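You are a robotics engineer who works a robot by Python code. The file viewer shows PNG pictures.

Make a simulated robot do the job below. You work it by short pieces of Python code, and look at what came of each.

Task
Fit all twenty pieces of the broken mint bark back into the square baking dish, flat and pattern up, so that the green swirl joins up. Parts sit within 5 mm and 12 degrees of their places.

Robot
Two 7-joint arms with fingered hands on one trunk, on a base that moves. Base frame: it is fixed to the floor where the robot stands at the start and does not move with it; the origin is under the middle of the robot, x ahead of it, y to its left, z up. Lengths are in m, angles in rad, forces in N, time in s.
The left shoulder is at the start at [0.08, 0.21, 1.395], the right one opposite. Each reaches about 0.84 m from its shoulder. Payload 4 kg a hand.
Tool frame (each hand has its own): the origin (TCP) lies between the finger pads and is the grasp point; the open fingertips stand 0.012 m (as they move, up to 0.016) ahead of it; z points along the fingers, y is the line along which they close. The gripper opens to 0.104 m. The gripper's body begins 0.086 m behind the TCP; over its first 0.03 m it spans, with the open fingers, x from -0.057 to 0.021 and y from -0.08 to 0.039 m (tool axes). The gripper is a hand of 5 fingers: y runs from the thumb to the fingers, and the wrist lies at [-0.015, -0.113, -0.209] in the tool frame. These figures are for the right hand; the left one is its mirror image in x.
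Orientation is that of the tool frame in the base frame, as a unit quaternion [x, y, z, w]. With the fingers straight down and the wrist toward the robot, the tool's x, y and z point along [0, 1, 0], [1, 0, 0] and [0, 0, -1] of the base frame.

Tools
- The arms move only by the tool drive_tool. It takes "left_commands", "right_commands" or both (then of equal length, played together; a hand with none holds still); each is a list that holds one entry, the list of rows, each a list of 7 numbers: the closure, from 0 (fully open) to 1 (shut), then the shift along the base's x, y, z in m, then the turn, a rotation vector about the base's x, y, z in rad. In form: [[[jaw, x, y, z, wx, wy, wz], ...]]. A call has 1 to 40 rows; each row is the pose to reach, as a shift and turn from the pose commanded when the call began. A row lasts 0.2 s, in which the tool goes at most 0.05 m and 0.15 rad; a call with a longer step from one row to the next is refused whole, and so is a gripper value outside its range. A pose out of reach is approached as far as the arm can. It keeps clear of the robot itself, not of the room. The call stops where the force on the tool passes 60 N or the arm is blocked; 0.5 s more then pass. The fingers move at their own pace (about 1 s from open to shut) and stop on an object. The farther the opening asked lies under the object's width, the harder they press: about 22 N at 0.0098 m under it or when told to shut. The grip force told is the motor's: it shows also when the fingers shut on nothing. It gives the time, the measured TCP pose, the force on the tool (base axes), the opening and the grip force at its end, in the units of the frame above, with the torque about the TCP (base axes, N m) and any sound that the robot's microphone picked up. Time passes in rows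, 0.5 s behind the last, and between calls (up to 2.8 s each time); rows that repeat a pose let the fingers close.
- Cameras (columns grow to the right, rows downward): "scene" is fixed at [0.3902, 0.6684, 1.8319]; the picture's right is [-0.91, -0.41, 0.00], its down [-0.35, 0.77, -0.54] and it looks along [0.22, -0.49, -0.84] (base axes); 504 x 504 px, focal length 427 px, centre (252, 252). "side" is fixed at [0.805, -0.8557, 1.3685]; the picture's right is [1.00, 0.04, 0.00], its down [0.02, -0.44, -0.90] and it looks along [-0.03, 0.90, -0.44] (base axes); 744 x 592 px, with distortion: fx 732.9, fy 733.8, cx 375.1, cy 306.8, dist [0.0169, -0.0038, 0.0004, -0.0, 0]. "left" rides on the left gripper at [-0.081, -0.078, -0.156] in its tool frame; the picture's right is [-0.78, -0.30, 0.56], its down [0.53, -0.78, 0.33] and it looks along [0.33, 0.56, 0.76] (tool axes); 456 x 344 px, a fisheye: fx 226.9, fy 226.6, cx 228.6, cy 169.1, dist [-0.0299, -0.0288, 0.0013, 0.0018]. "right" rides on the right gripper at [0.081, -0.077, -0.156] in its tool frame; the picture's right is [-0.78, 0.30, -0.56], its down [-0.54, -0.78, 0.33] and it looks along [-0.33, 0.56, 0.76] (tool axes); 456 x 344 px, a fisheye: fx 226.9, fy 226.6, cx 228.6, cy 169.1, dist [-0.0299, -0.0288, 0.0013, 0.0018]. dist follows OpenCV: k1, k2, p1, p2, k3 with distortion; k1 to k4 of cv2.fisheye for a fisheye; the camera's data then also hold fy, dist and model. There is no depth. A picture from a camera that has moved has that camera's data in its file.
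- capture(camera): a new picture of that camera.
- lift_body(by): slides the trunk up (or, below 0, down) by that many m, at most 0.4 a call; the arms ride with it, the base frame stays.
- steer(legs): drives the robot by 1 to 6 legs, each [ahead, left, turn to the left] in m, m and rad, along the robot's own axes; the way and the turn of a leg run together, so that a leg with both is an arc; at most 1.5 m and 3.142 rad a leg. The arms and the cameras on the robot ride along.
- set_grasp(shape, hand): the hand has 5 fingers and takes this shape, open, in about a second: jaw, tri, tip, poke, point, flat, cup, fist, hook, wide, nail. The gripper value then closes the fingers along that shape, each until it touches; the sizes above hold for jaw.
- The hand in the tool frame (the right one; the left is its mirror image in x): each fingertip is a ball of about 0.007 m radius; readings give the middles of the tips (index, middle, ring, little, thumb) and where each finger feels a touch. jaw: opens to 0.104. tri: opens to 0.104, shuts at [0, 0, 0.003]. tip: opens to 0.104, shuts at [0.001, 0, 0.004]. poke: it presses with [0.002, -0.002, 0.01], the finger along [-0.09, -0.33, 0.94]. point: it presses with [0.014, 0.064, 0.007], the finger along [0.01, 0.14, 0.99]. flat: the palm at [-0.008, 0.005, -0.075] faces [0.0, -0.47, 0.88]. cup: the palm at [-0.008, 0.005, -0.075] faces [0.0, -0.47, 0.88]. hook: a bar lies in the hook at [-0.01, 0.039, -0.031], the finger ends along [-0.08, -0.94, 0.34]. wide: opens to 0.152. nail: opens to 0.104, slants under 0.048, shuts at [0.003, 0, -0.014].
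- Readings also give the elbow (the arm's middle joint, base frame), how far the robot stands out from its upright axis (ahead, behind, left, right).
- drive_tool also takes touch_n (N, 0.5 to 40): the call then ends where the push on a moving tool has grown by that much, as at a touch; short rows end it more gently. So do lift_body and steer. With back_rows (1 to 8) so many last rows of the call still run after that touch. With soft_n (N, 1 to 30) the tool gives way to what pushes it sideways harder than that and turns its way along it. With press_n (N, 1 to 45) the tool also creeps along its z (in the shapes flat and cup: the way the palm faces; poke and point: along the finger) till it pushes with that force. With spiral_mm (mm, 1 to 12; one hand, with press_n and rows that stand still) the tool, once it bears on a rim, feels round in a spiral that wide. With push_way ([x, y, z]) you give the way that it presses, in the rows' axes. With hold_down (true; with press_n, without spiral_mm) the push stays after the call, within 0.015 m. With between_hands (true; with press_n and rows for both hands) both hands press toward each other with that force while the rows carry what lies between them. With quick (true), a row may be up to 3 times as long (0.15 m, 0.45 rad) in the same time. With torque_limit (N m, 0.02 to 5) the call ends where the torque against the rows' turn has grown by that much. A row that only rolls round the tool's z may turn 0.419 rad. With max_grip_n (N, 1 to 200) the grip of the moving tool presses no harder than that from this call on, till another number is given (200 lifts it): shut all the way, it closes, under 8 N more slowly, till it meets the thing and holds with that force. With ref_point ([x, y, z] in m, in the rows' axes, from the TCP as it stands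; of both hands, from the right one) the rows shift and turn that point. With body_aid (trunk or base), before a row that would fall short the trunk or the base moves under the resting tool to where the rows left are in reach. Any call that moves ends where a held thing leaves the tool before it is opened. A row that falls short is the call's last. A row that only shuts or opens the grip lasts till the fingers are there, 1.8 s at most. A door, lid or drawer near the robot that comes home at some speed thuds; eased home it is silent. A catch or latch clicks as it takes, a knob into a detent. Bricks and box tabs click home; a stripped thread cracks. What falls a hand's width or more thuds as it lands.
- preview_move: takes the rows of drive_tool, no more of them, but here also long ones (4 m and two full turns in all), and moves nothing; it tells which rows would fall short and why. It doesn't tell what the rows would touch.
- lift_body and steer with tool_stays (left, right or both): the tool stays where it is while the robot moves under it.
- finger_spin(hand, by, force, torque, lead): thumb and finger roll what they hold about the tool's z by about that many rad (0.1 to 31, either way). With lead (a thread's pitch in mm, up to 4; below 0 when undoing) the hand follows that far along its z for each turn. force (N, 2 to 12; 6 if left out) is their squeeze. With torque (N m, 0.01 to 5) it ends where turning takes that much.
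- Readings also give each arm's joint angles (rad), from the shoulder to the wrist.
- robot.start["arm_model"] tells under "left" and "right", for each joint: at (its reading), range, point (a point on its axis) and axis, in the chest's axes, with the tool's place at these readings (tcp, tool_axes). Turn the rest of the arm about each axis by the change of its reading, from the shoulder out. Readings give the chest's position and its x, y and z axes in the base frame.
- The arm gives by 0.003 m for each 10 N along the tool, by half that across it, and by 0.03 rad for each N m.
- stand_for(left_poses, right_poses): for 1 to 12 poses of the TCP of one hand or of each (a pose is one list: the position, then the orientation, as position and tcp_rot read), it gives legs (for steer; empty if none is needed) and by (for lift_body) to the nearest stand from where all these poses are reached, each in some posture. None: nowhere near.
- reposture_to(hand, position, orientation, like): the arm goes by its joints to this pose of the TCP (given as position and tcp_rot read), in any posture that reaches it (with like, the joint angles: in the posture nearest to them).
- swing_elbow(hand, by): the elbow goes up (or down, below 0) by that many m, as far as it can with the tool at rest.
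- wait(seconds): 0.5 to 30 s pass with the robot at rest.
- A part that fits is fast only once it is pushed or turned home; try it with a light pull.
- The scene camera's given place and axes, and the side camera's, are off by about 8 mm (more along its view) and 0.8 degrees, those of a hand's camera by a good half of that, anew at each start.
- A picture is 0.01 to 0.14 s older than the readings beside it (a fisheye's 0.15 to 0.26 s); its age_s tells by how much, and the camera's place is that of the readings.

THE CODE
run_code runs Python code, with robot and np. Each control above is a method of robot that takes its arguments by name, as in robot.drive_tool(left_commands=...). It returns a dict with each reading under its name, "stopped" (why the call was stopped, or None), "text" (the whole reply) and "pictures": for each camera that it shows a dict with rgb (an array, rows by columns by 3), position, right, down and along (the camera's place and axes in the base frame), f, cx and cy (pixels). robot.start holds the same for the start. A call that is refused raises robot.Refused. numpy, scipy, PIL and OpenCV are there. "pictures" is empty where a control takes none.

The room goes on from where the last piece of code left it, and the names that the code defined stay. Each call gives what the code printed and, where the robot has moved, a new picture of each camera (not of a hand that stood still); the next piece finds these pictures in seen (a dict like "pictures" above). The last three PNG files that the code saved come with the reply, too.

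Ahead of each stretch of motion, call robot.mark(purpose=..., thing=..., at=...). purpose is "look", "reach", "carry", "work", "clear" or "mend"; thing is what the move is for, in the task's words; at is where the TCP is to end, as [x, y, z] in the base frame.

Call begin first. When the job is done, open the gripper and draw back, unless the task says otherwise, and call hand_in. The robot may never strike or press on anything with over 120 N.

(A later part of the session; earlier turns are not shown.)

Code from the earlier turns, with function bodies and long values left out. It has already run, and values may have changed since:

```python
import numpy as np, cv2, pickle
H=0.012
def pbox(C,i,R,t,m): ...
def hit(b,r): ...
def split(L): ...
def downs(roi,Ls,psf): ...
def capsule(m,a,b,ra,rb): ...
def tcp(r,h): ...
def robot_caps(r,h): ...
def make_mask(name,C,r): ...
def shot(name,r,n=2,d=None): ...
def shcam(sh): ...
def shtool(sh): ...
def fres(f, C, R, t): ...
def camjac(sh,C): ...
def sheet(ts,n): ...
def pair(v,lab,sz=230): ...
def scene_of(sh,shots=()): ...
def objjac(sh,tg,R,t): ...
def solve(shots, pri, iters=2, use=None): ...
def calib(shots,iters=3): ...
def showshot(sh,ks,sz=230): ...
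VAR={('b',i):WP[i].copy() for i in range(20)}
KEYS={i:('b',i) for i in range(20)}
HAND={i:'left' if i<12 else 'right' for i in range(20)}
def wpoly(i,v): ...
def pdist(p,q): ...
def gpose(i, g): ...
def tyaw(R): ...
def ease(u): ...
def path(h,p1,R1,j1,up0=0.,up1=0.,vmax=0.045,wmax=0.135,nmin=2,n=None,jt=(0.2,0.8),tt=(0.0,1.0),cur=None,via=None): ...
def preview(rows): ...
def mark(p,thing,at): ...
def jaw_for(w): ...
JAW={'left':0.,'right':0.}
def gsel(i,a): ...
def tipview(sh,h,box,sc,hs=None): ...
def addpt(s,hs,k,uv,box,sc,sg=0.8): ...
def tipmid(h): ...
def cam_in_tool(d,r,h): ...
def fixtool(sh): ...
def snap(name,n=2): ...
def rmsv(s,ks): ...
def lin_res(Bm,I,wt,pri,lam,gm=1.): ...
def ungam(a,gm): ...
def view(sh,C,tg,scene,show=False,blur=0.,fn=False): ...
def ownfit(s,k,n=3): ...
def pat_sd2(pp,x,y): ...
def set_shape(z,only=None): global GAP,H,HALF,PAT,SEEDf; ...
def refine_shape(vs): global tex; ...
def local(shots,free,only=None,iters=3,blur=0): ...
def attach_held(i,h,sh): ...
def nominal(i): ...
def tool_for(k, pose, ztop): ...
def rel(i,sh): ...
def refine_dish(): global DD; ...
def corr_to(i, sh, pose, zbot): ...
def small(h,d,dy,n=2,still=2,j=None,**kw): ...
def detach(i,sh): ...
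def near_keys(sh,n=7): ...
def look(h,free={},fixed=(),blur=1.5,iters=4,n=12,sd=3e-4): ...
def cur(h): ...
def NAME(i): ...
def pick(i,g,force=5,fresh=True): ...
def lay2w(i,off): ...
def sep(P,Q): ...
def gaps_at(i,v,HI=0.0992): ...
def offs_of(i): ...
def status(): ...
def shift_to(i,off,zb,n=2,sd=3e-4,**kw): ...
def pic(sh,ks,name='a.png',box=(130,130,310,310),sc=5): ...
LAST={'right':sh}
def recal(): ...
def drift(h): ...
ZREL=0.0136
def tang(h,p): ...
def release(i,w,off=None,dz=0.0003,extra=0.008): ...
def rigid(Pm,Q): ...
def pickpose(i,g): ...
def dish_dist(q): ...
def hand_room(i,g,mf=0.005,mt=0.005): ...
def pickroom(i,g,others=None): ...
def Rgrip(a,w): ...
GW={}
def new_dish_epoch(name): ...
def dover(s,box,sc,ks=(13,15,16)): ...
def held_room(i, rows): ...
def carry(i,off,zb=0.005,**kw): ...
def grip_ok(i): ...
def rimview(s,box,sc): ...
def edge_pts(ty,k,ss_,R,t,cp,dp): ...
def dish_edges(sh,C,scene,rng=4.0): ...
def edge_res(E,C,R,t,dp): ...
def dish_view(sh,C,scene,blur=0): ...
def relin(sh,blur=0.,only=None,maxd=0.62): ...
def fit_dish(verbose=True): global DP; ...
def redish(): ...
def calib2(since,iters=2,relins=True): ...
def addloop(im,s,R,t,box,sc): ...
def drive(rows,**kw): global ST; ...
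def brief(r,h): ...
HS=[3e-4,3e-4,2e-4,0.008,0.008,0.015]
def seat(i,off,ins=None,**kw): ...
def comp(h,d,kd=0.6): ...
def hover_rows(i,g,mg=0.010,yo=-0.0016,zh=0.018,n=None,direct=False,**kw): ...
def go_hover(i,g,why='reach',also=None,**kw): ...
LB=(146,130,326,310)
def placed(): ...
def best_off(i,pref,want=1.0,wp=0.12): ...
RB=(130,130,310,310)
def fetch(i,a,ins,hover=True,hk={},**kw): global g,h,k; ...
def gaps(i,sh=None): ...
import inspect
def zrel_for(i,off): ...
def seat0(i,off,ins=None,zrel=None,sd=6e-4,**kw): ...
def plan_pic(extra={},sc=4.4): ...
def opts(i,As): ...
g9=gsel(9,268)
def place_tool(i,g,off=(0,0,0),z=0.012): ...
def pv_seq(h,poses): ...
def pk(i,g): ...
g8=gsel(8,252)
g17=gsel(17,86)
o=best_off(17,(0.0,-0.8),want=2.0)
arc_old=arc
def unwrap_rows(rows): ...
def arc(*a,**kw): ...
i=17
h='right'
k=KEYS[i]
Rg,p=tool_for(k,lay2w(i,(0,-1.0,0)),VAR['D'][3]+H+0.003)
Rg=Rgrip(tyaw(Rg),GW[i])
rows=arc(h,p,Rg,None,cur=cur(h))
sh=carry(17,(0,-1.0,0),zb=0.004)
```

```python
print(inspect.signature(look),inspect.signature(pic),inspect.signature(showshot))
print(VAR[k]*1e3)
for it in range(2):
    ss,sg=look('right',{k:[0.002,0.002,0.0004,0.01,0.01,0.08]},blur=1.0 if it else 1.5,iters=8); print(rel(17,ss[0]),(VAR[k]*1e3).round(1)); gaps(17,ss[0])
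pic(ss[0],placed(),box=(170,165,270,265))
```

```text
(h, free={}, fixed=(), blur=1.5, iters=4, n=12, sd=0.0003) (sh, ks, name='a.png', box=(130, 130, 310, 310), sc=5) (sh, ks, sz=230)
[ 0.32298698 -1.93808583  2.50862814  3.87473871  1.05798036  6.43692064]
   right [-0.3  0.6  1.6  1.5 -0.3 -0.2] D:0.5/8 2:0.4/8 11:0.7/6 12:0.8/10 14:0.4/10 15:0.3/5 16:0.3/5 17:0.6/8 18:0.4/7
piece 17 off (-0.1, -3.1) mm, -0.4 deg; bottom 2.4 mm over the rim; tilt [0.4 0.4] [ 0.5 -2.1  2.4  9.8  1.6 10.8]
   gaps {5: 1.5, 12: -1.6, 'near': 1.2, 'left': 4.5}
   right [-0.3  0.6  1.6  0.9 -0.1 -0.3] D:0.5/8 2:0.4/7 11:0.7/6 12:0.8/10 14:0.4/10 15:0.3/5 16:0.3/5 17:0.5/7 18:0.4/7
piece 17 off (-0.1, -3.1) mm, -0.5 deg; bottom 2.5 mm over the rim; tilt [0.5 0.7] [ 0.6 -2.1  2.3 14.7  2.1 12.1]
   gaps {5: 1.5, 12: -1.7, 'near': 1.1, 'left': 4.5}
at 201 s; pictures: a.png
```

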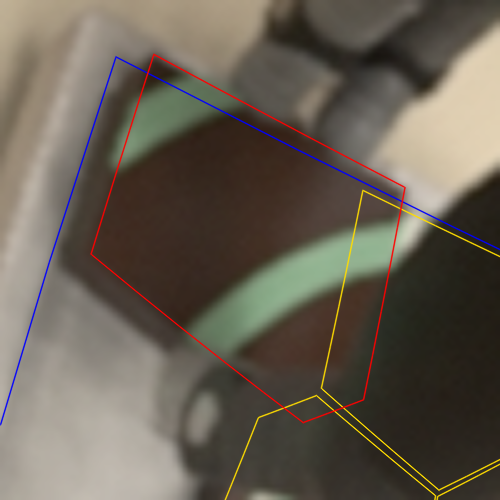

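```python
r_=showshot(ss[0],[17,'D',12],sz=420); print(type(r_), getattr(r_,'shape',None))
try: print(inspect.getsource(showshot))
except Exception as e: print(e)
```

```text
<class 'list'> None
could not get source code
at 201 s; pictures: none, as the robot has not moved
```

```python
print(len(r_),[getattr(x,'shape',None) for x in r_])
im=np.vstack([x for x in r_]) if r_[0].shape[1]>r_[0].shape[0] else np.hstack(r_)
from PIL import Image
Image.fromarray(im.astype(np.uint8)).save('b.png')
```

```text
3 [(420, 840, 3), (420, 840, 3), (420, 840, 3)]
at 201 s; pictures: b.png
```

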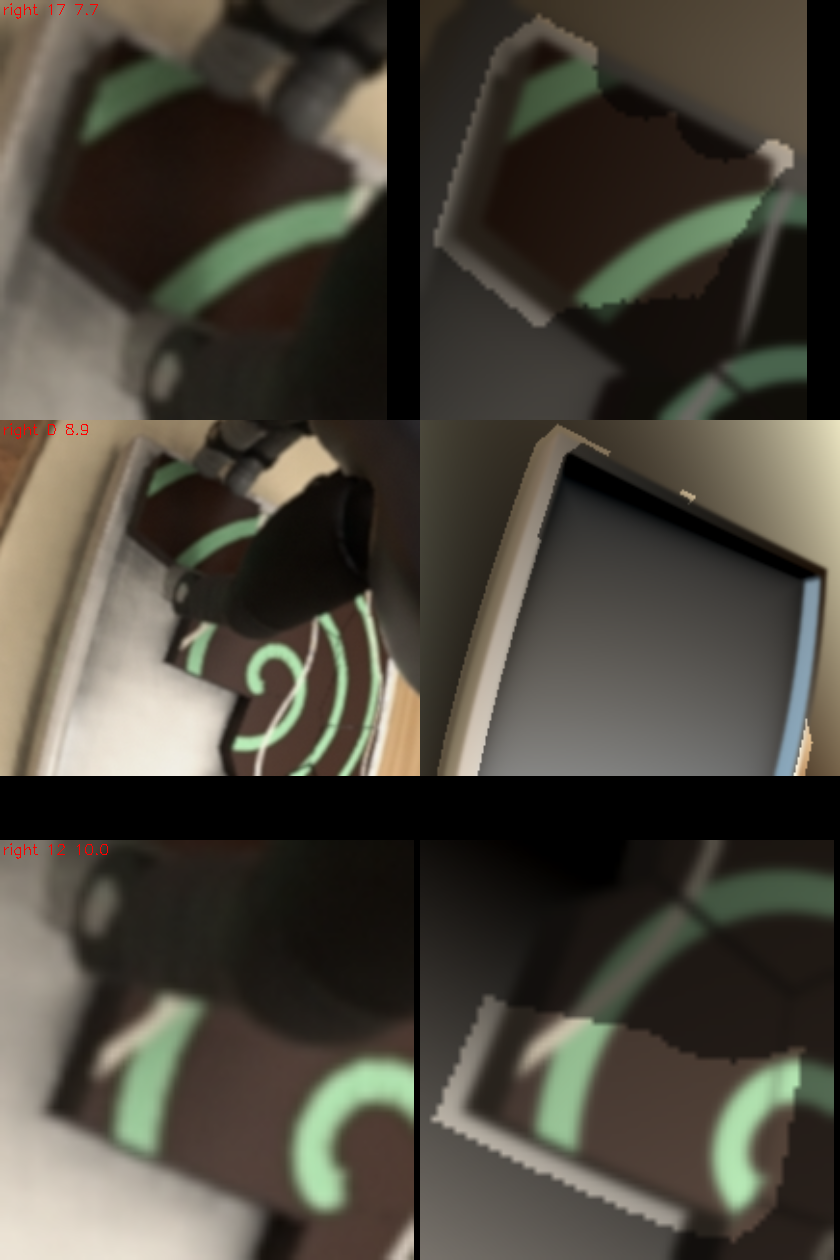

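```python
o=best_off(17,(0.3,0.6),want=1.1)
sh=seat(17,o,ins=tuple(o)); pic(sh,placed(),box=RB)
```

```text
aim [ 0.2  0.3 -0. ] {5: 1.3, 12: 1.1, 'near': 1.5, 'left': 1.0}
   release height 11.6
right t202.8 p[0.6111 0.1717 0.9068] yaw85.4 op37.8 gf5.7 F[-0.13, 0.12, 0.59] touch[3.2, -0.5, 0.3]
   mean F [-0.13, 0.12, 0.59]
   right [ 1.   0.8  1.1  0.9  0.3 -1.3] D:0.2/8 2:0.5/8 11:0.8/6 12:0.8/10 14:0.5/12 15:0.9/6 16:0.1/5 17:0.8/8 18:0.4/6
   cum [0.4 0.3 0.6] went off by [0.2 0.3 1.1] mm, yaw -0.1 tilt [-0.2  1.2]
piece 17 off (-0.6, 1.2) mm, -0.8 deg; bottom -2.8 mm over the rim; tilt [0.9 0.5] | tool over rim (read) 13.1 in hand [ 0.7 -2.4  2.4]
   gaps {5: 1.9, 12: 2.2, 'near': 0.5, 'left': -0.1}
1(0.5,0.5,-0.1)  2(-0.3,1.0,0.7)  3(0.6,0.6,1.2)  5(0.3,1.1,0.1)  6(0.4,-0.7,0.1)  7(0.7,-0.8,-0.4)  12(0.4,0.6,0.6)  13(-0.5,0.3,0.7)  14(0.8,1.5,1.9)  15(-0.5,0.4,0.7)  16(0.0,1.5,-0.8)  18(0.7,2.0,-1.2)
at 203 s; pictures: scene, right, side, a.png
```

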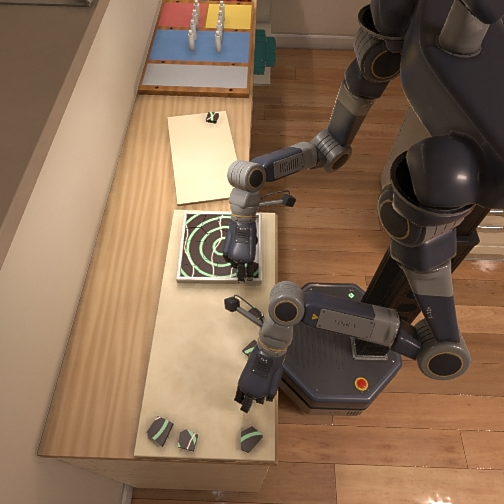

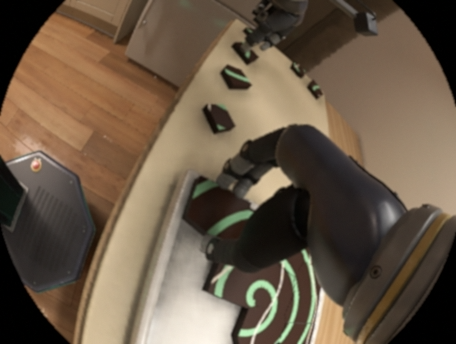

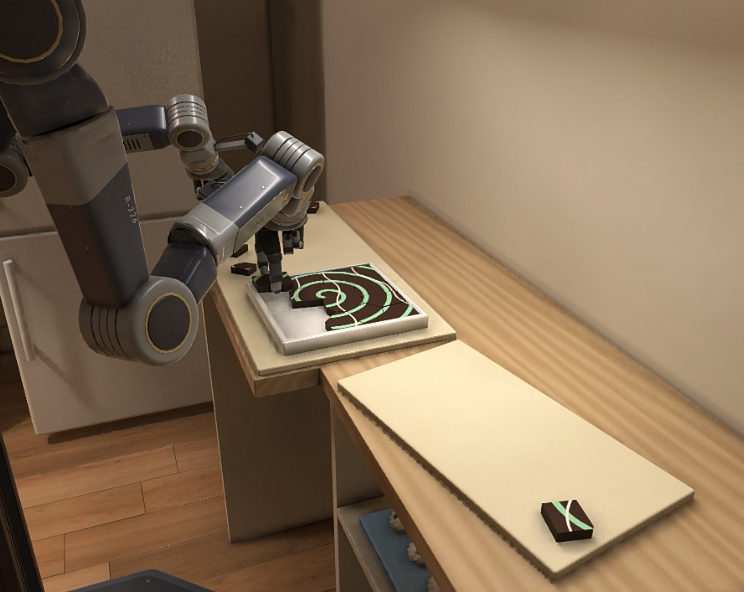

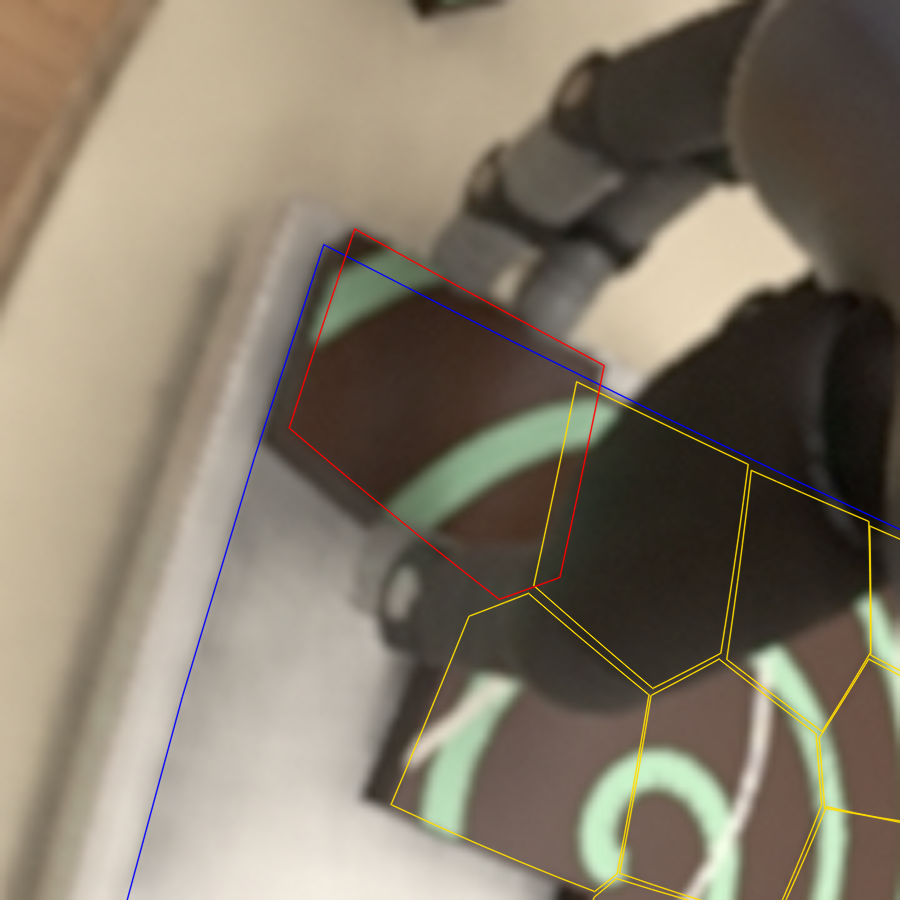

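```python
sh=release(17,GW[17],off=(0.0,0.6,-0.3),dz=0.0003); pic(sh,placed(),box=RB)
```

```text
right t205.2 p[0.6123 0.1708 0.9062] yaw85.8 op54.3 gf0.1 F[-0.32, -0.08, 0.66] touchNone
   right [-0.2  0.7 -0.3 -0.3  2.3 -0.6] D:1.0/8 2:0.4/7 11:1.0/6 12:0.8/10 14:0.5/11 15:0.3/5 16:0.3/5 17:0.9/8 18:0.4/6
   cum [ 0.2 -0.2  0.1] went off by [-0.1 -0.7 -0.5] mm, yaw -0.0 tilt [-0.4  1.1]
   settled by (tool x,y) [0.5 0.4] 3.1 deg
1(0.5,0.5,-0.1)  2(-0.3,0.9,0.8)  3(0.6,0.6,1.2)  5(0.3,1.1,0.1)  6(0.4,-0.7,0.1)  7(0.7,-0.8,-0.4)  12(0.6,0.1,0.5)  13(-0.5,0.3,0.7)  14(1.0,1.1,1.7)  15(-0.4,1.0,-0.1)  16(-0.1,1.6,-0.8)  17(0.4,-0.5,2.8)  18(0.6,1.9,-1.1)
   gaps {5: 0.3, 12: 0.8, 'near': 0.8, 'left': 0.7}
at 205 s; pictures: scene, right, side, a.png
```

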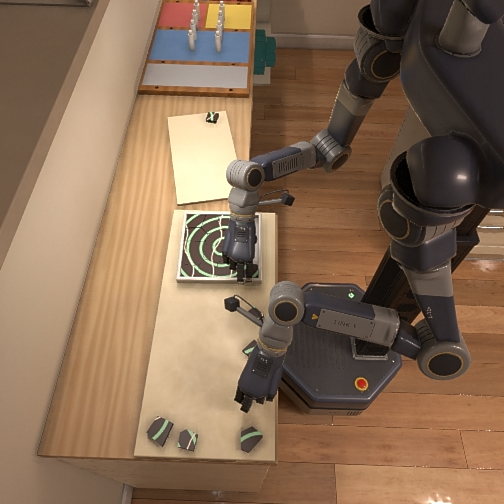

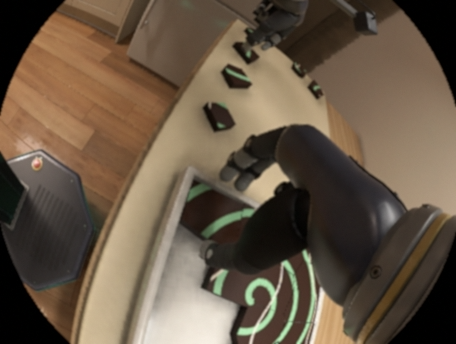

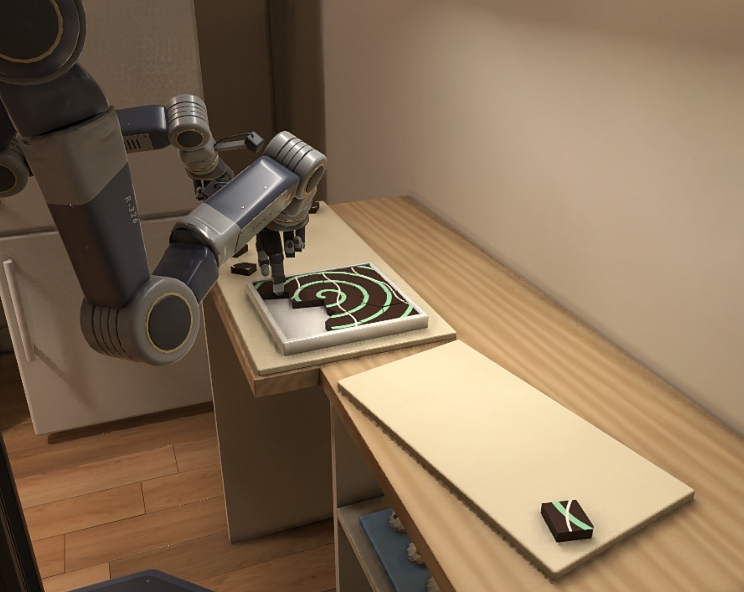

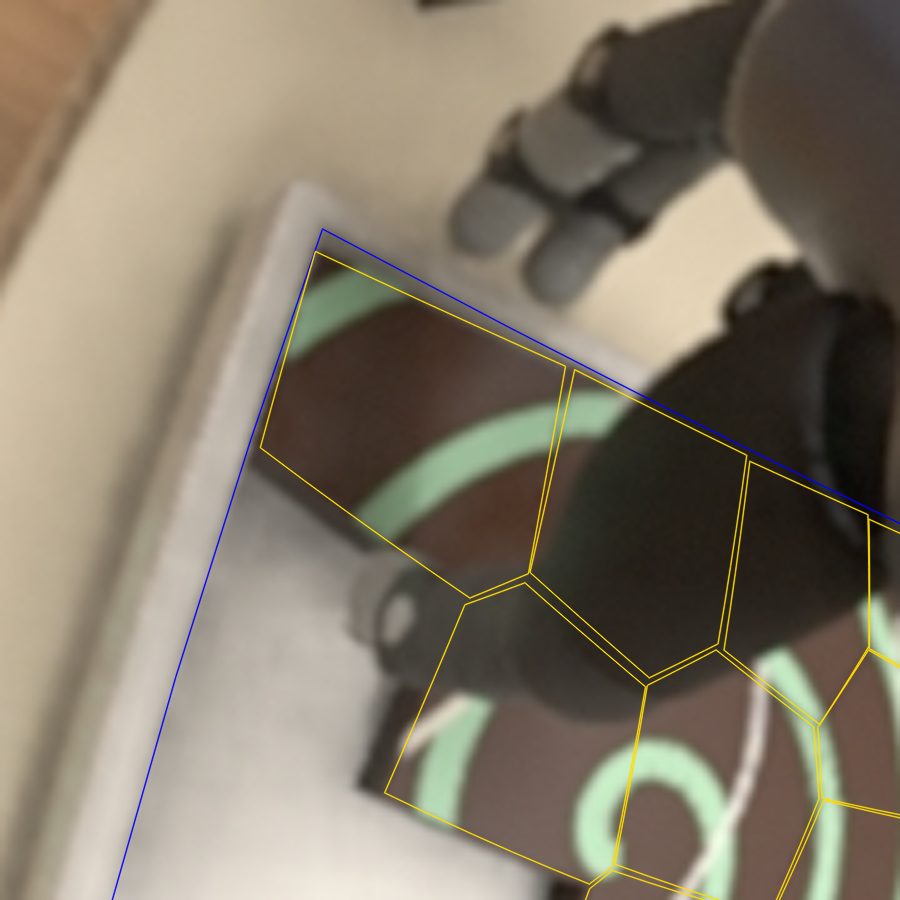

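```python
g19=gsel(19,88)
print(pv_seq('right',[pk(19,g19),place_tool(19,g19)])[:60])
ok=go_hover(19,g19); print(ok)
if ok:
    look('right',{KEYS[19]:[5e-4,5e-4,0.02]})
    o=best_off(9,(-1.2,-1.4),want=2.0)
    sh=fetch(9,g9,tuple(o),hover=False)
```

```text
right hand would fall short: row 6 (row 6: joint 4 at its en
right t209.7 p[ 0.9669 -0.3198  0.9028] yaw76.5 op47.4 gf0.1 F[0.09, -0.4, -0.25] touchNone
True
   right [-1.4  1.   0.1  0.5  0.2 -0.1] 19:0.5/14
   cum [-0.3  0.4 -0.9] went off by [-0.6  0.6 -1.2] mm, yaw 0.3 tilt [0.6 0.8]
   aim [-1.2 -1.4  0. ] {12: 2.9, 14: 2.6}
   left [ 0.3 -0.7  1.3  1.1 -1.6 -2.3] 0:0.3/10 4:0.2/17 9:0.3/5 10:0.6/8
   pick shift [ -1.7   1.4 -17.3] [ 0.2 -0.   0.2] w 33.7
left t212.6 p[0.4759 0.4362 0.8847] yaw67.0 op27.6 gf6.2 F[0.04, 0.12, 0.07] touch[-0.9, 0.7, -0.6]
   left [ 1.9 -0.6  1.8  2.9 -3.1 -1. ] 0:0.2/9 4:0.4/16 9:0.6/6 10:0.6/8
   piece moved [ 0.5  1.5 -0.9]
in hand [-0.5 -1.8  1.7]
   touch under the tips [-0.9  0.7 -0.6]
   rows 26 room on the way 6.4 mm
left t220.1 p[0.6738 0.0995 0.9078] yaw-89.9 op28.2 gf6.3 F[0.17, 0.53, -0.34] touch[0.2, 0.2, -0.3]
   left [ 1.2  2.1  0.6  0.5 -1.  -1.1] D:1.1/8 2:0.5/8 3:0.4/12 5:0.4/10 9:1.1/9 12:1.1/11 15:0.4/8 16:0.6/7 17:1.0/7
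   cum [-0.1 -0.3 -1.2] went off by [-1.4  0.2 -1.9] mm, yaw 0.5 tilt [-0.2 -0.9]
piece 9 off (-2.8, -1.2) mm, 2.5 deg; bottom 1.1 mm over the rim; tilt [ 0.1 -0.4] in hand [-0.7 -1.7  1.8]
   gaps {12: 2.7, 14: 4.5}
1(0.5,0.5,-0.1)  2(-0.2,0.9,0.8)  3(0.2,0.5,1.0)  5(-0.0,1.1,0.0)  6(0.4,-0.7,0.1)  7(0.7,-0.8,-0.4)  12(0.9,0.2,0.9)  13(-0.5,0.3,0.7)  14(1.0,1.1,1.7)  15(-0.2,0.9,-0.2)  16(0.1,1.9,-0.2)  17(0.3,-1.1,1.3)  18(0.6,1.9,-1.1)
at 220 s; pictures: scene, right, left, side, a.png
```

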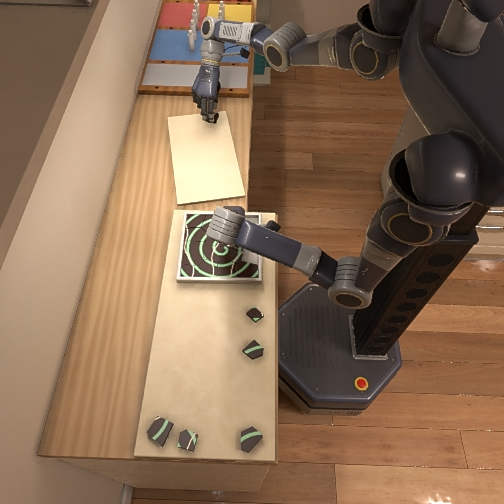

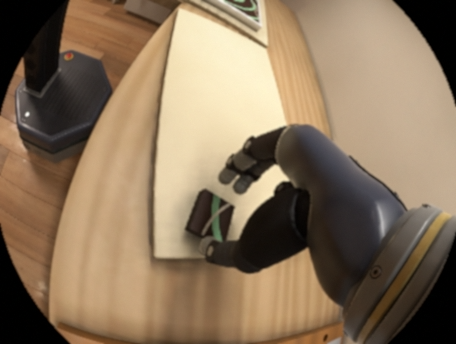

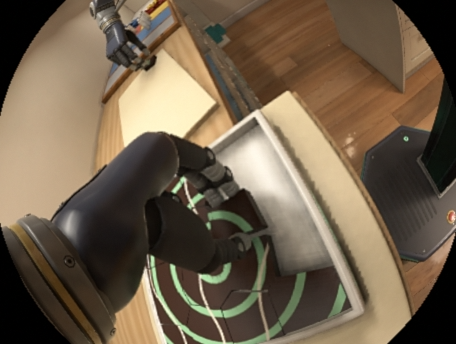

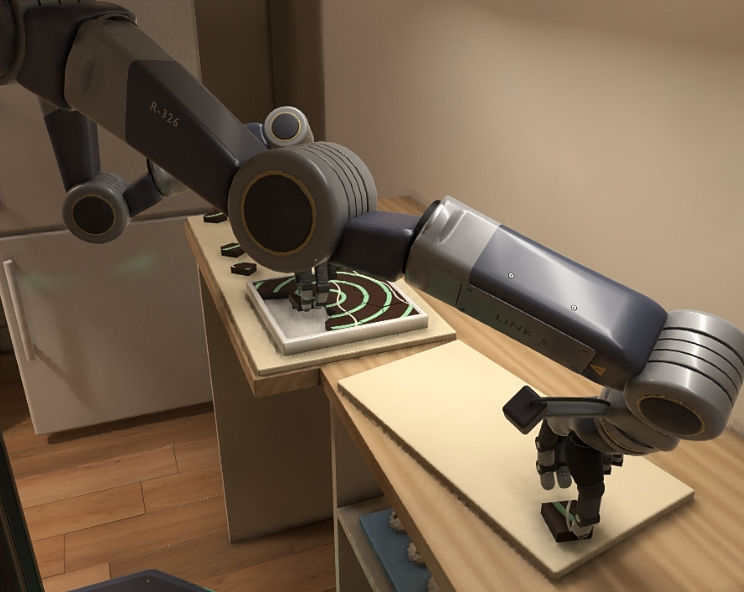

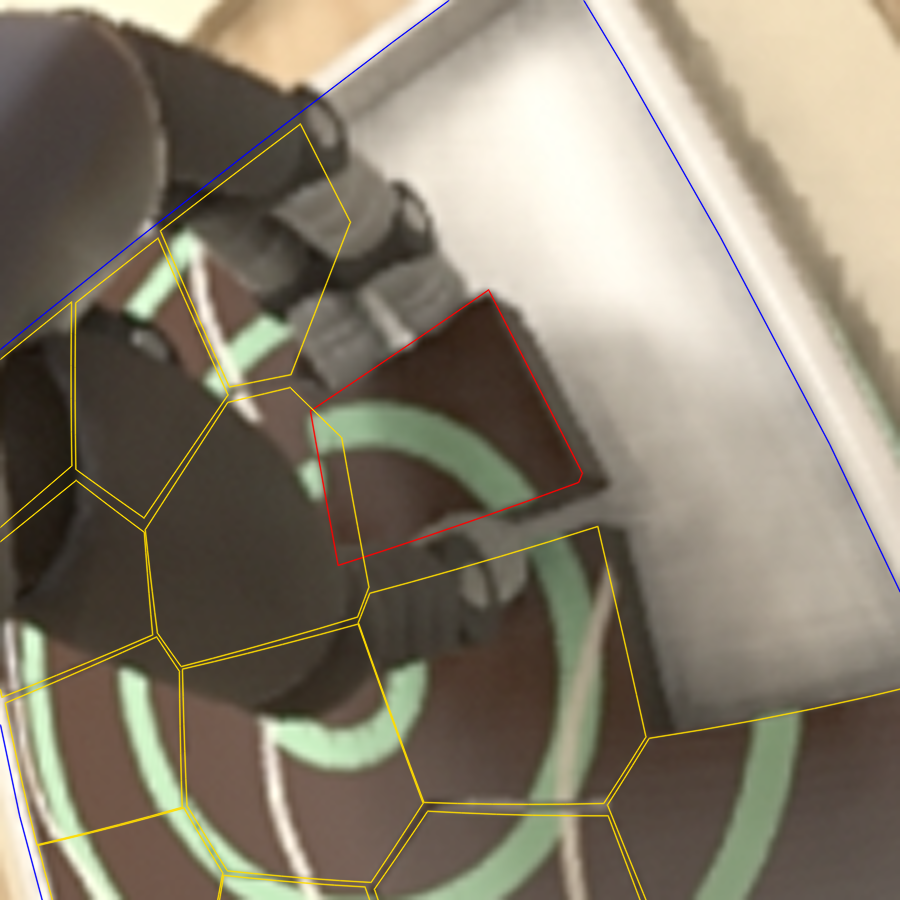

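```python
o=best_off(9,(1.4,0.6),want=0.9)
sh=seat(9,o,ins=(-1.5,-1.0,0)); pic(sh,placed(),box=LB)
```

```text
aim [1.  0.5 0.8] {2: 6.2, 12: 0.9, 14: 0.9}
   release height 10.0
left t221.9 p[0.6772 0.1043 0.905 ] yaw-92.1 op30.1 gf6.0 F[-0.2, -0.16, 0.45] touch[0.3, 0.8, 0.9]
   mean F [-0.2, -0.16, 0.45]
   left [ 0.5  0.4  0.4 -0.9 -1.4  1. ] D:1.0/8 2:0.4/8 3:0.3/9 5:0.3/8 9:1.0/9 12:0.9/5 15:0.3/7 16:0.6/7 17:0.5/9
   cum [ 0.5  0.5 -0.8] went off by [0.7 0.8 0.4] mm, yaw -0.4 tilt [ 0.1 -0.6]
piece 9 off (2.8, 1.7) mm, 0.5 deg; bottom -3.3 mm over the rim; tilt [-0.3 -0.2] | tool over rim (read) 11.3 in hand [-0.1 -1.4  1.6]
   gaps {2: 5.2, 12: -0.2, 14: -0.9}
1(0.5,0.5,-0.1)  2(0.5,0.8,-0.2)  3(0.2,0.2,1.1)  5(-0.0,0.9,0.5)  6(0.4,-0.7,0.1)  7(0.7,-0.8,-0.4)  12(1.5,0.4,0.4)  13(-0.5,0.3,0.7)  14(1.0,1.1,1.7)  15(-0.2,0.9,-0.4)  16(0.3,1.9,0.3)  17(0.5,-1.4,1.4)  18(0.6,1.9,-1.1)
at 222 s; pictures: scene, left, side, a.png
```

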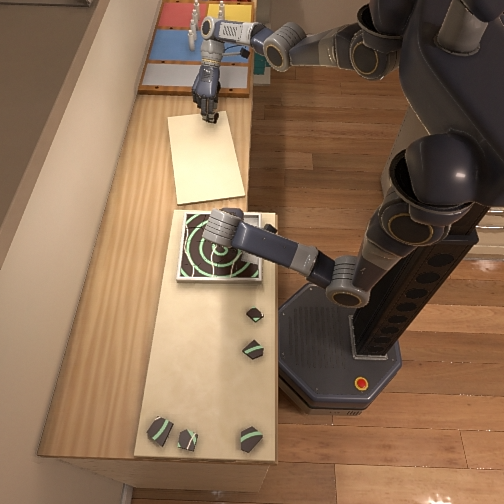

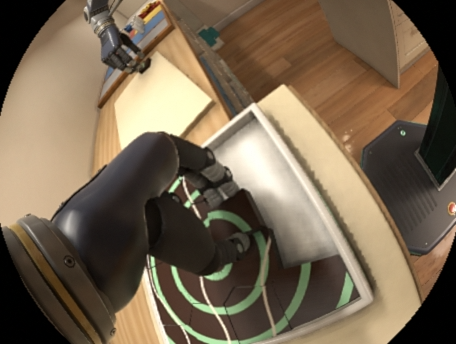

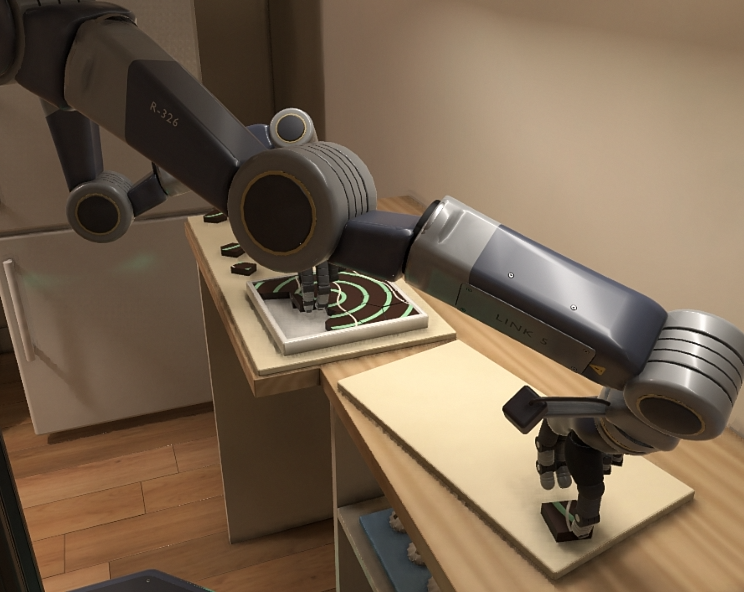

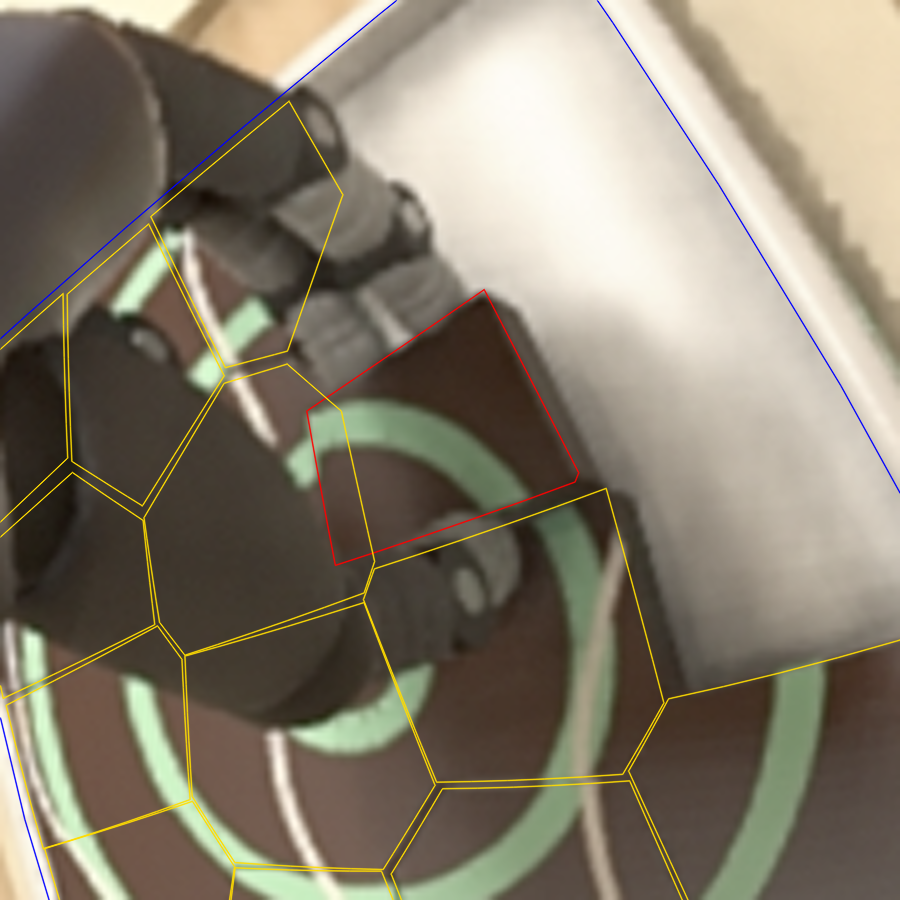

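```python
sh=release(9,GW[9],off=(1.4,1.0,0.5),dz=0.0003); pic(sh,placed(),box=LB)
```

```text
left t224.4 p[0.676  0.1033 0.9038] yaw-92.1 op40.8 gf0.0 F[0.26, -0.29, 0.82] touch[None, None, 9.0]
   left [ 1.2  1.3 -0.7 -0.1 -0.6  1.2] D:0.8/8 2:0.6/10 3:0.3/9 5:0.2/8 9:0.9/10 12:1.3/7 15:0.2/7 16:0.5/10 17:0.4/8
   cum [ 0.8  0.3 -1. ] went off by [ 0.3 -0.2 -0.4] mm, yaw -0.0 tilt [ 0.2 -0.7]
   settled by (tool x,y) [-0.8  0.4] -0.2 deg
1(0.5,0.5,-0.1)  2(0.8,0.7,0.1)  3(0.3,0.2,1.1)  5(-0.0,0.8,0.5)  6(0.4,-0.7,0.1)  7(0.7,-0.8,-0.4)  9(0.6,0.0,0.2)  12(1.5,0.3,0.5)  13(-0.5,0.3,0.7)  14(1.0,1.1,1.7)  15(-0.0,0.9,-0.3)  16(0.5,2.0,0.2)  17(0.4,-1.5,1.5)  18(0.6,1.9,-1.1)
   gaps {2: 7.2, 12: 1.6, 14: 1.0}
at 224 s; pictures: scene, left, side, a.png
```

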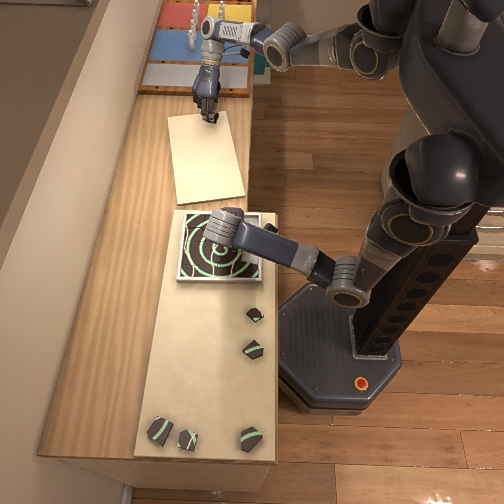

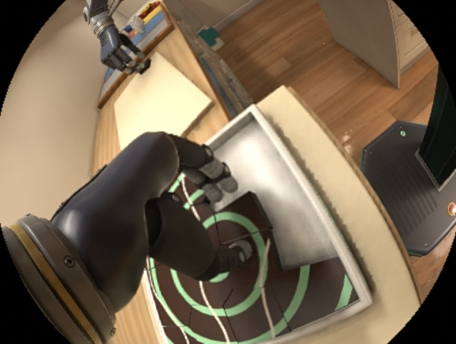

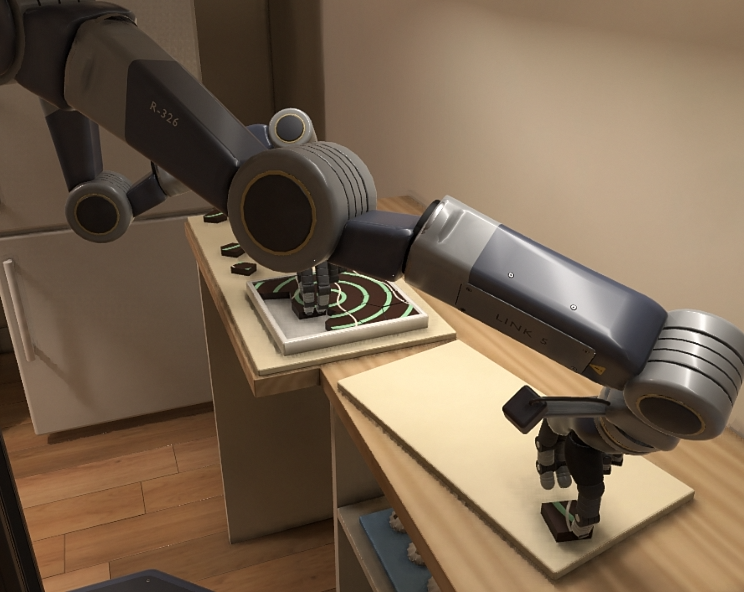

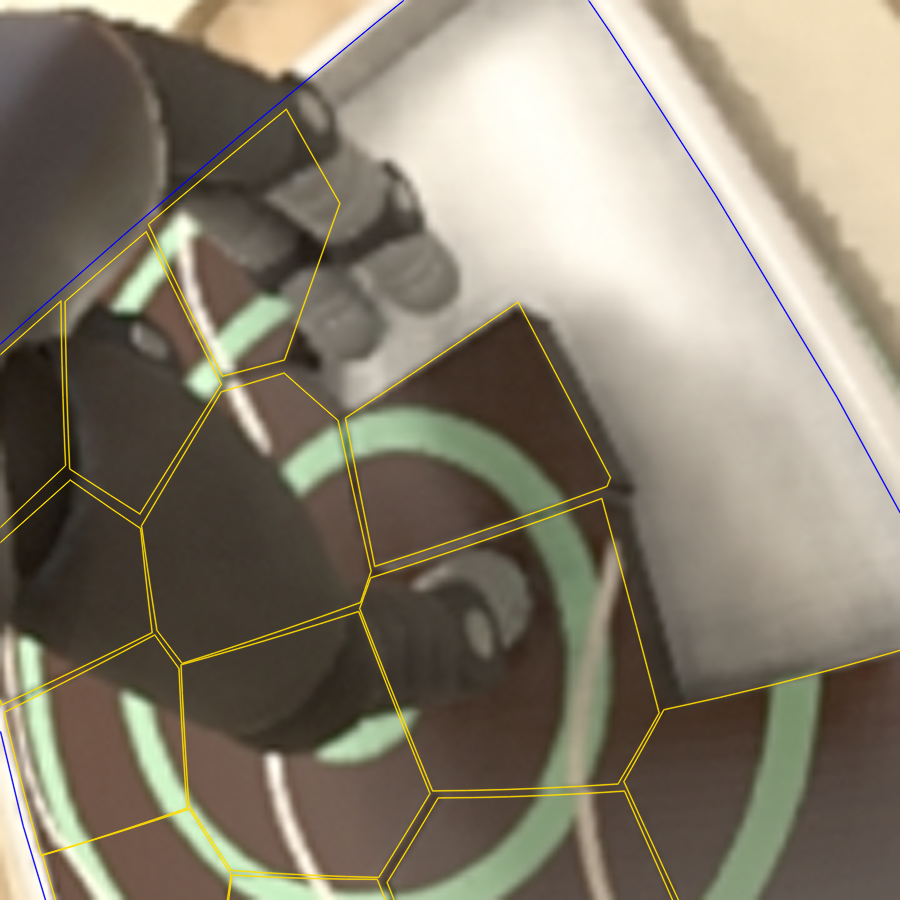

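```python
o=best_off(8,(-2.0,-0.8),want=2.0)
sh=fetch(8,g8,tuple(o))
```

```text
aim [-2.  -0.8  0. ] {7: 3.1, 9: 2.1, 14: 4.6}
left t228.7 p[0.4409 0.5233 0.9017] yaw-59.9 op42.8 gf0.1 F[0.2, 0.39, -0.02] touchNone
   left [ 0.1 -0.1  1.  -2.1 -1.1 -1. ] 8:0.3/7 10:0.8/8 11:0.7/10
   cum [-0.8  0.5 -0.7] went off by [-1.6  0.3  0.2] mm, yaw 0.1 tilt [ 0.2 -1.4]
   pick shift [  1.2  -0.5 -16.9] [ 0.3 -0.1 -0.6] w 36.9
left t231.3 p[0.4409 0.5226 0.8851] yaw-60.4 op31.2 gf5.7 F[-0.23, 0.22, 0.33] touch[-0.4, 0.4, 1.9]
   left [-0.6 -1.2  1.2 -3.6 -0.9 -0.2] 8:0.9/11 10:0.6/7 11:0.7/10
   cum [-0.3  0.1 -0.7] went off by [ 0.6 -0.4 -0.1] mm, yaw 0.1 tilt [ 0.5 -1.3]
   piece moved [ 0.9 -0.9 -2.8]
in hand [ 2.5 -4.   1.1]
   touch under the tips [-0.4  0.4  1.9]
   rows 17 room on the way 7.8 mm
left t235.4 p[0.6876 0.0673 0.9105] yaw-103.9 op31.0 gf6.3 F[0.24, 0.02, -0.35] touch[0.6, -0.6, 0.4]
   left [-0.   1.5  0.1  1.5 -0.2 -0.1] D:0.9/8 2:0.6/10 5:1.1/5 6:0.5/11 8:1.2/16 9:1.2/5 12:0.8/7 14:0.7/12 16:0.5/7 17:0.9/4 18:0.6/10
   cum [ 0.5  0.3 -0.7] went off by [ 0.9  0.2 -0.1] mm, yaw 0.4 tilt [ 0.1 -1. ]
piece 8 off (-1.1, -0.5) mm, 0.2 deg; bottom 2.9 mm over the rim; tilt [-0.8 -0.1] in hand [ 2.5 -4.1  1.2]
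   gaps {7: 2.5, 9: 1.6, 14: 3.5}
1(0.5,0.5,-0.1)  2(0.7,1.0,0.3)  3(0.3,0.2,1.1)  5(-0.2,0.8,-0.2)  6(0.3,-0.9,0.3)  7(0.7,-0.8,-0.4)  9(0.9,0.2,-0.7)  12(1.5,0.4,0.5)  13(-0.5,0.3,0.7)  14(1.1,0.8,1.6)  15(-0.0,0.9,-0.3)  16(0.3,2.0,-0.0)  17(0.4,-1.6,1.6)  18(0.8,1.9,-1.0)
at 235 s; pictures: scene, left, side, a.png
```

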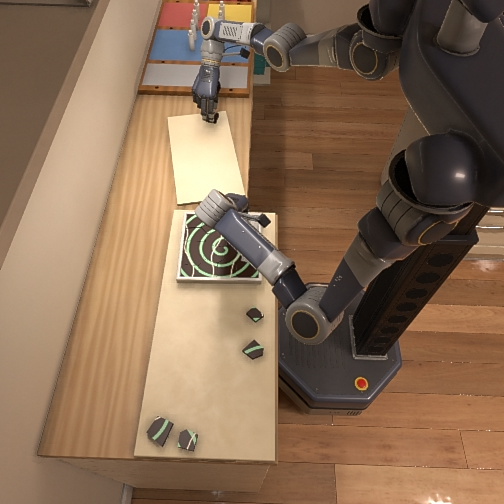

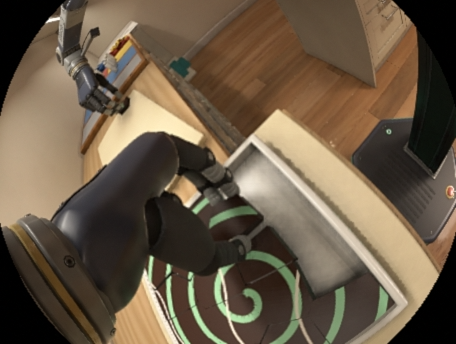

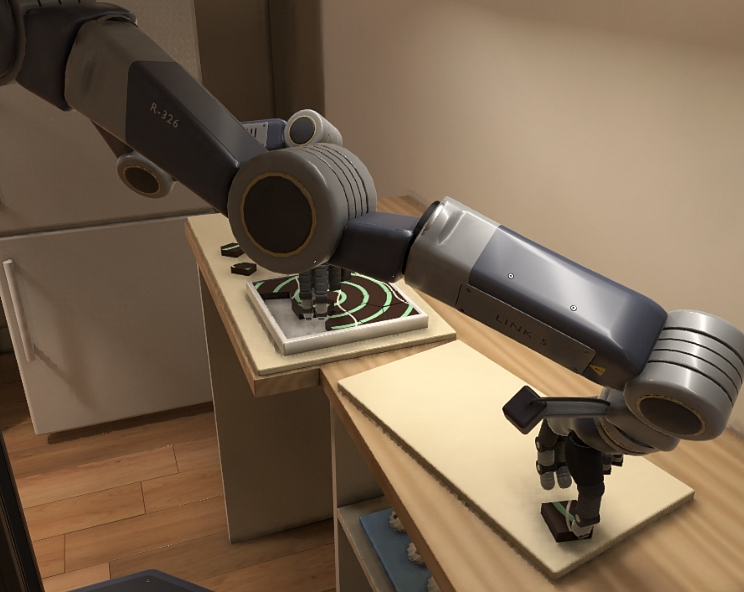

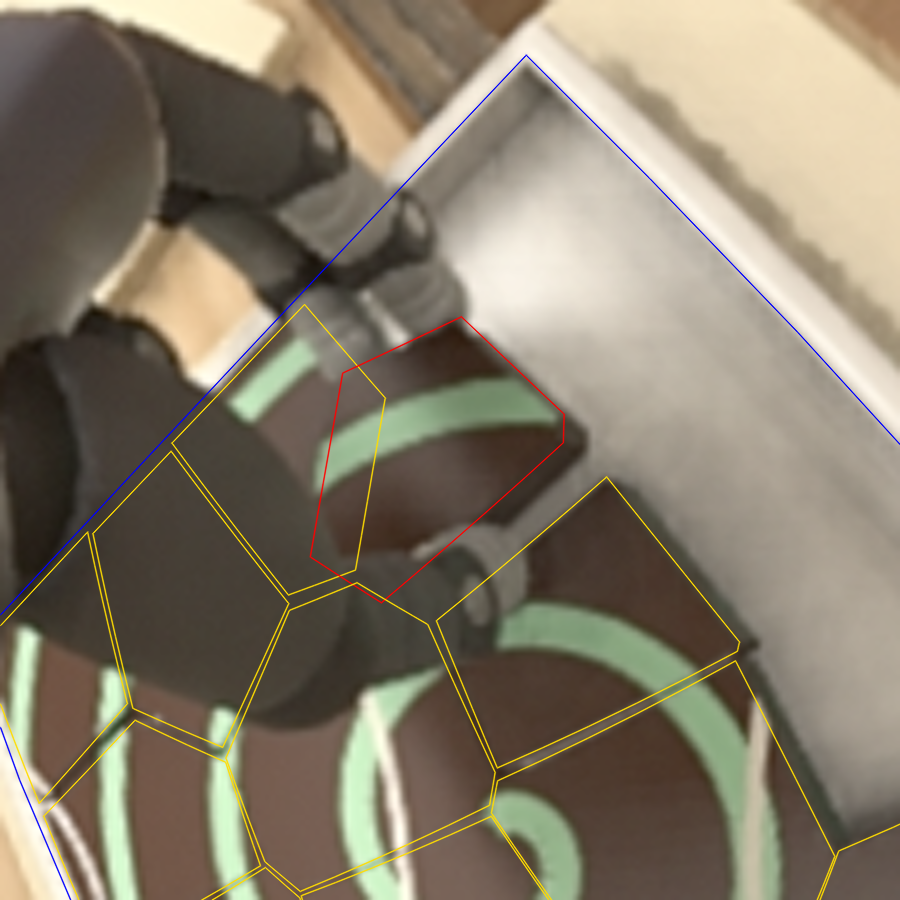

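```python
CLR=0.0015
def seat0(i,off,ins=None,zrel=None,sd=6e-4,**kw):
    h=HAND[i]; k=KEYS[i]; sh=LAST[h]; zrel=ZREL if zrel is None else zrel
    d,dy=corr_to(i,sh,lay2w(i,off),0); d[2]=VAR['D'][3]+zrel-0.5*(sh['read'][1][2]+shtool(sh)[1][2]); d=comp(h,d)
    d0,dy0=corr_to(i,sh,lay2w(i,ins),0) if ins is not None else (np.zeros(3),dy)
    d0=comp(h,d0) if ins is not None else d0
    P_=[(d0*0.7,0.2,dy0*0.7),(d0,0.6,dy0),(d0,0.95,dy0)]
    P_+=[(d0+(d-d0)*f,1,dy0+(dy-dy0)*f) for f in ((0.2,0.55,0.85,1,1,1) if np.linalg.norm((d-d0)[:2])>3e-4 else (1,1,1))]
    mark('carry',NAME(i),cur(h)[1]+d)
    r=drive({h:[[float(v) for v in (JAW[h],q[0],q[1],d[2]*fz,0,0,y)] for q,fz,y in P_]},**kw); print('   mean F',r.get(h+'_mean force'))
    ss,sg=look(h,{k:HS},blur=1.0,sd=sd); print(rel(i,ss[0]),'| tool over rim (read) %.1f (cam) %.1f'%((ss[0]['read'][1][2]-VAR['D'][3])*1e3,(shtool(ss[0])[1][2]-VAR['D'][3])*1e3),'in hand',(VAR[k][:3]*1e3).round(1)); gaps(i,ss[0]); status(); return ss[0]
o=best_off(8,(1.0,-0.3),want=1.1)
sh=seat(8,o,ins=(-1.1,-0.5,0)); pic(sh,placed(),box=LB)
```

```text
aim [ 1.  -0.3  0. ] {7: 1.3, 9: 1.5, 14: 1.7}
   release height 10.2
left t237.2 p[0.6885 0.0697 0.904 ] yaw-104.3 op31.2 gf6.1 F[-0.84, -0.34, 2.0] touch[0.2, 0.2, 1.5]
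   mean F [-0.84, -0.34, 2.0]
   left [ 0.4  0.8  0.7 -1.2 -0.8  0.4] D:0.8/8 2:0.4/10 5:1.3/6 6:0.4/12 8:1.0/15 9:1.0/5 12:0.8/7 14:0.5/12 16:0.5/7 17:1.8/6 18:0.7/9
   cum [0.3 0.5 0.4] went off by [-0.3  0.2  1. ] mm, yaw -0.3 tilt [ 0.1 -0.9]
piece 8 off (2.2, 0.8) mm, -1.1 deg; bottom -2.6 mm over the rim; tilt [-1.2 -0.2] | tool over rim (read) 10.3 (cam) 10.3 in hand [ 2.9 -3.8  1.1]
   gaps {7: 1.1, 9: 0.9, 14: -0.3}
1(0.5,0.5,-0.1)  2(0.7,0.9,0.2)  3(0.3,0.2,1.1)  5(-0.3,0.9,-0.4)  6(0.3,-1.3,0.0)  7(0.7,-0.8,-0.4)  9(0.5,0.7,-1.7)  12(1.5,0.6,0.1)  13(-0.5,0.3,0.7)  14(1.0,0.6,1.3)  15(-0.0,0.9,-0.3)  16(0.3,1.8,-0.2)  17(0.4,-1.4,1.2)  18(0.9,1.7,-1.0)
at 237 s; pictures: scene, left, side, a.png
```

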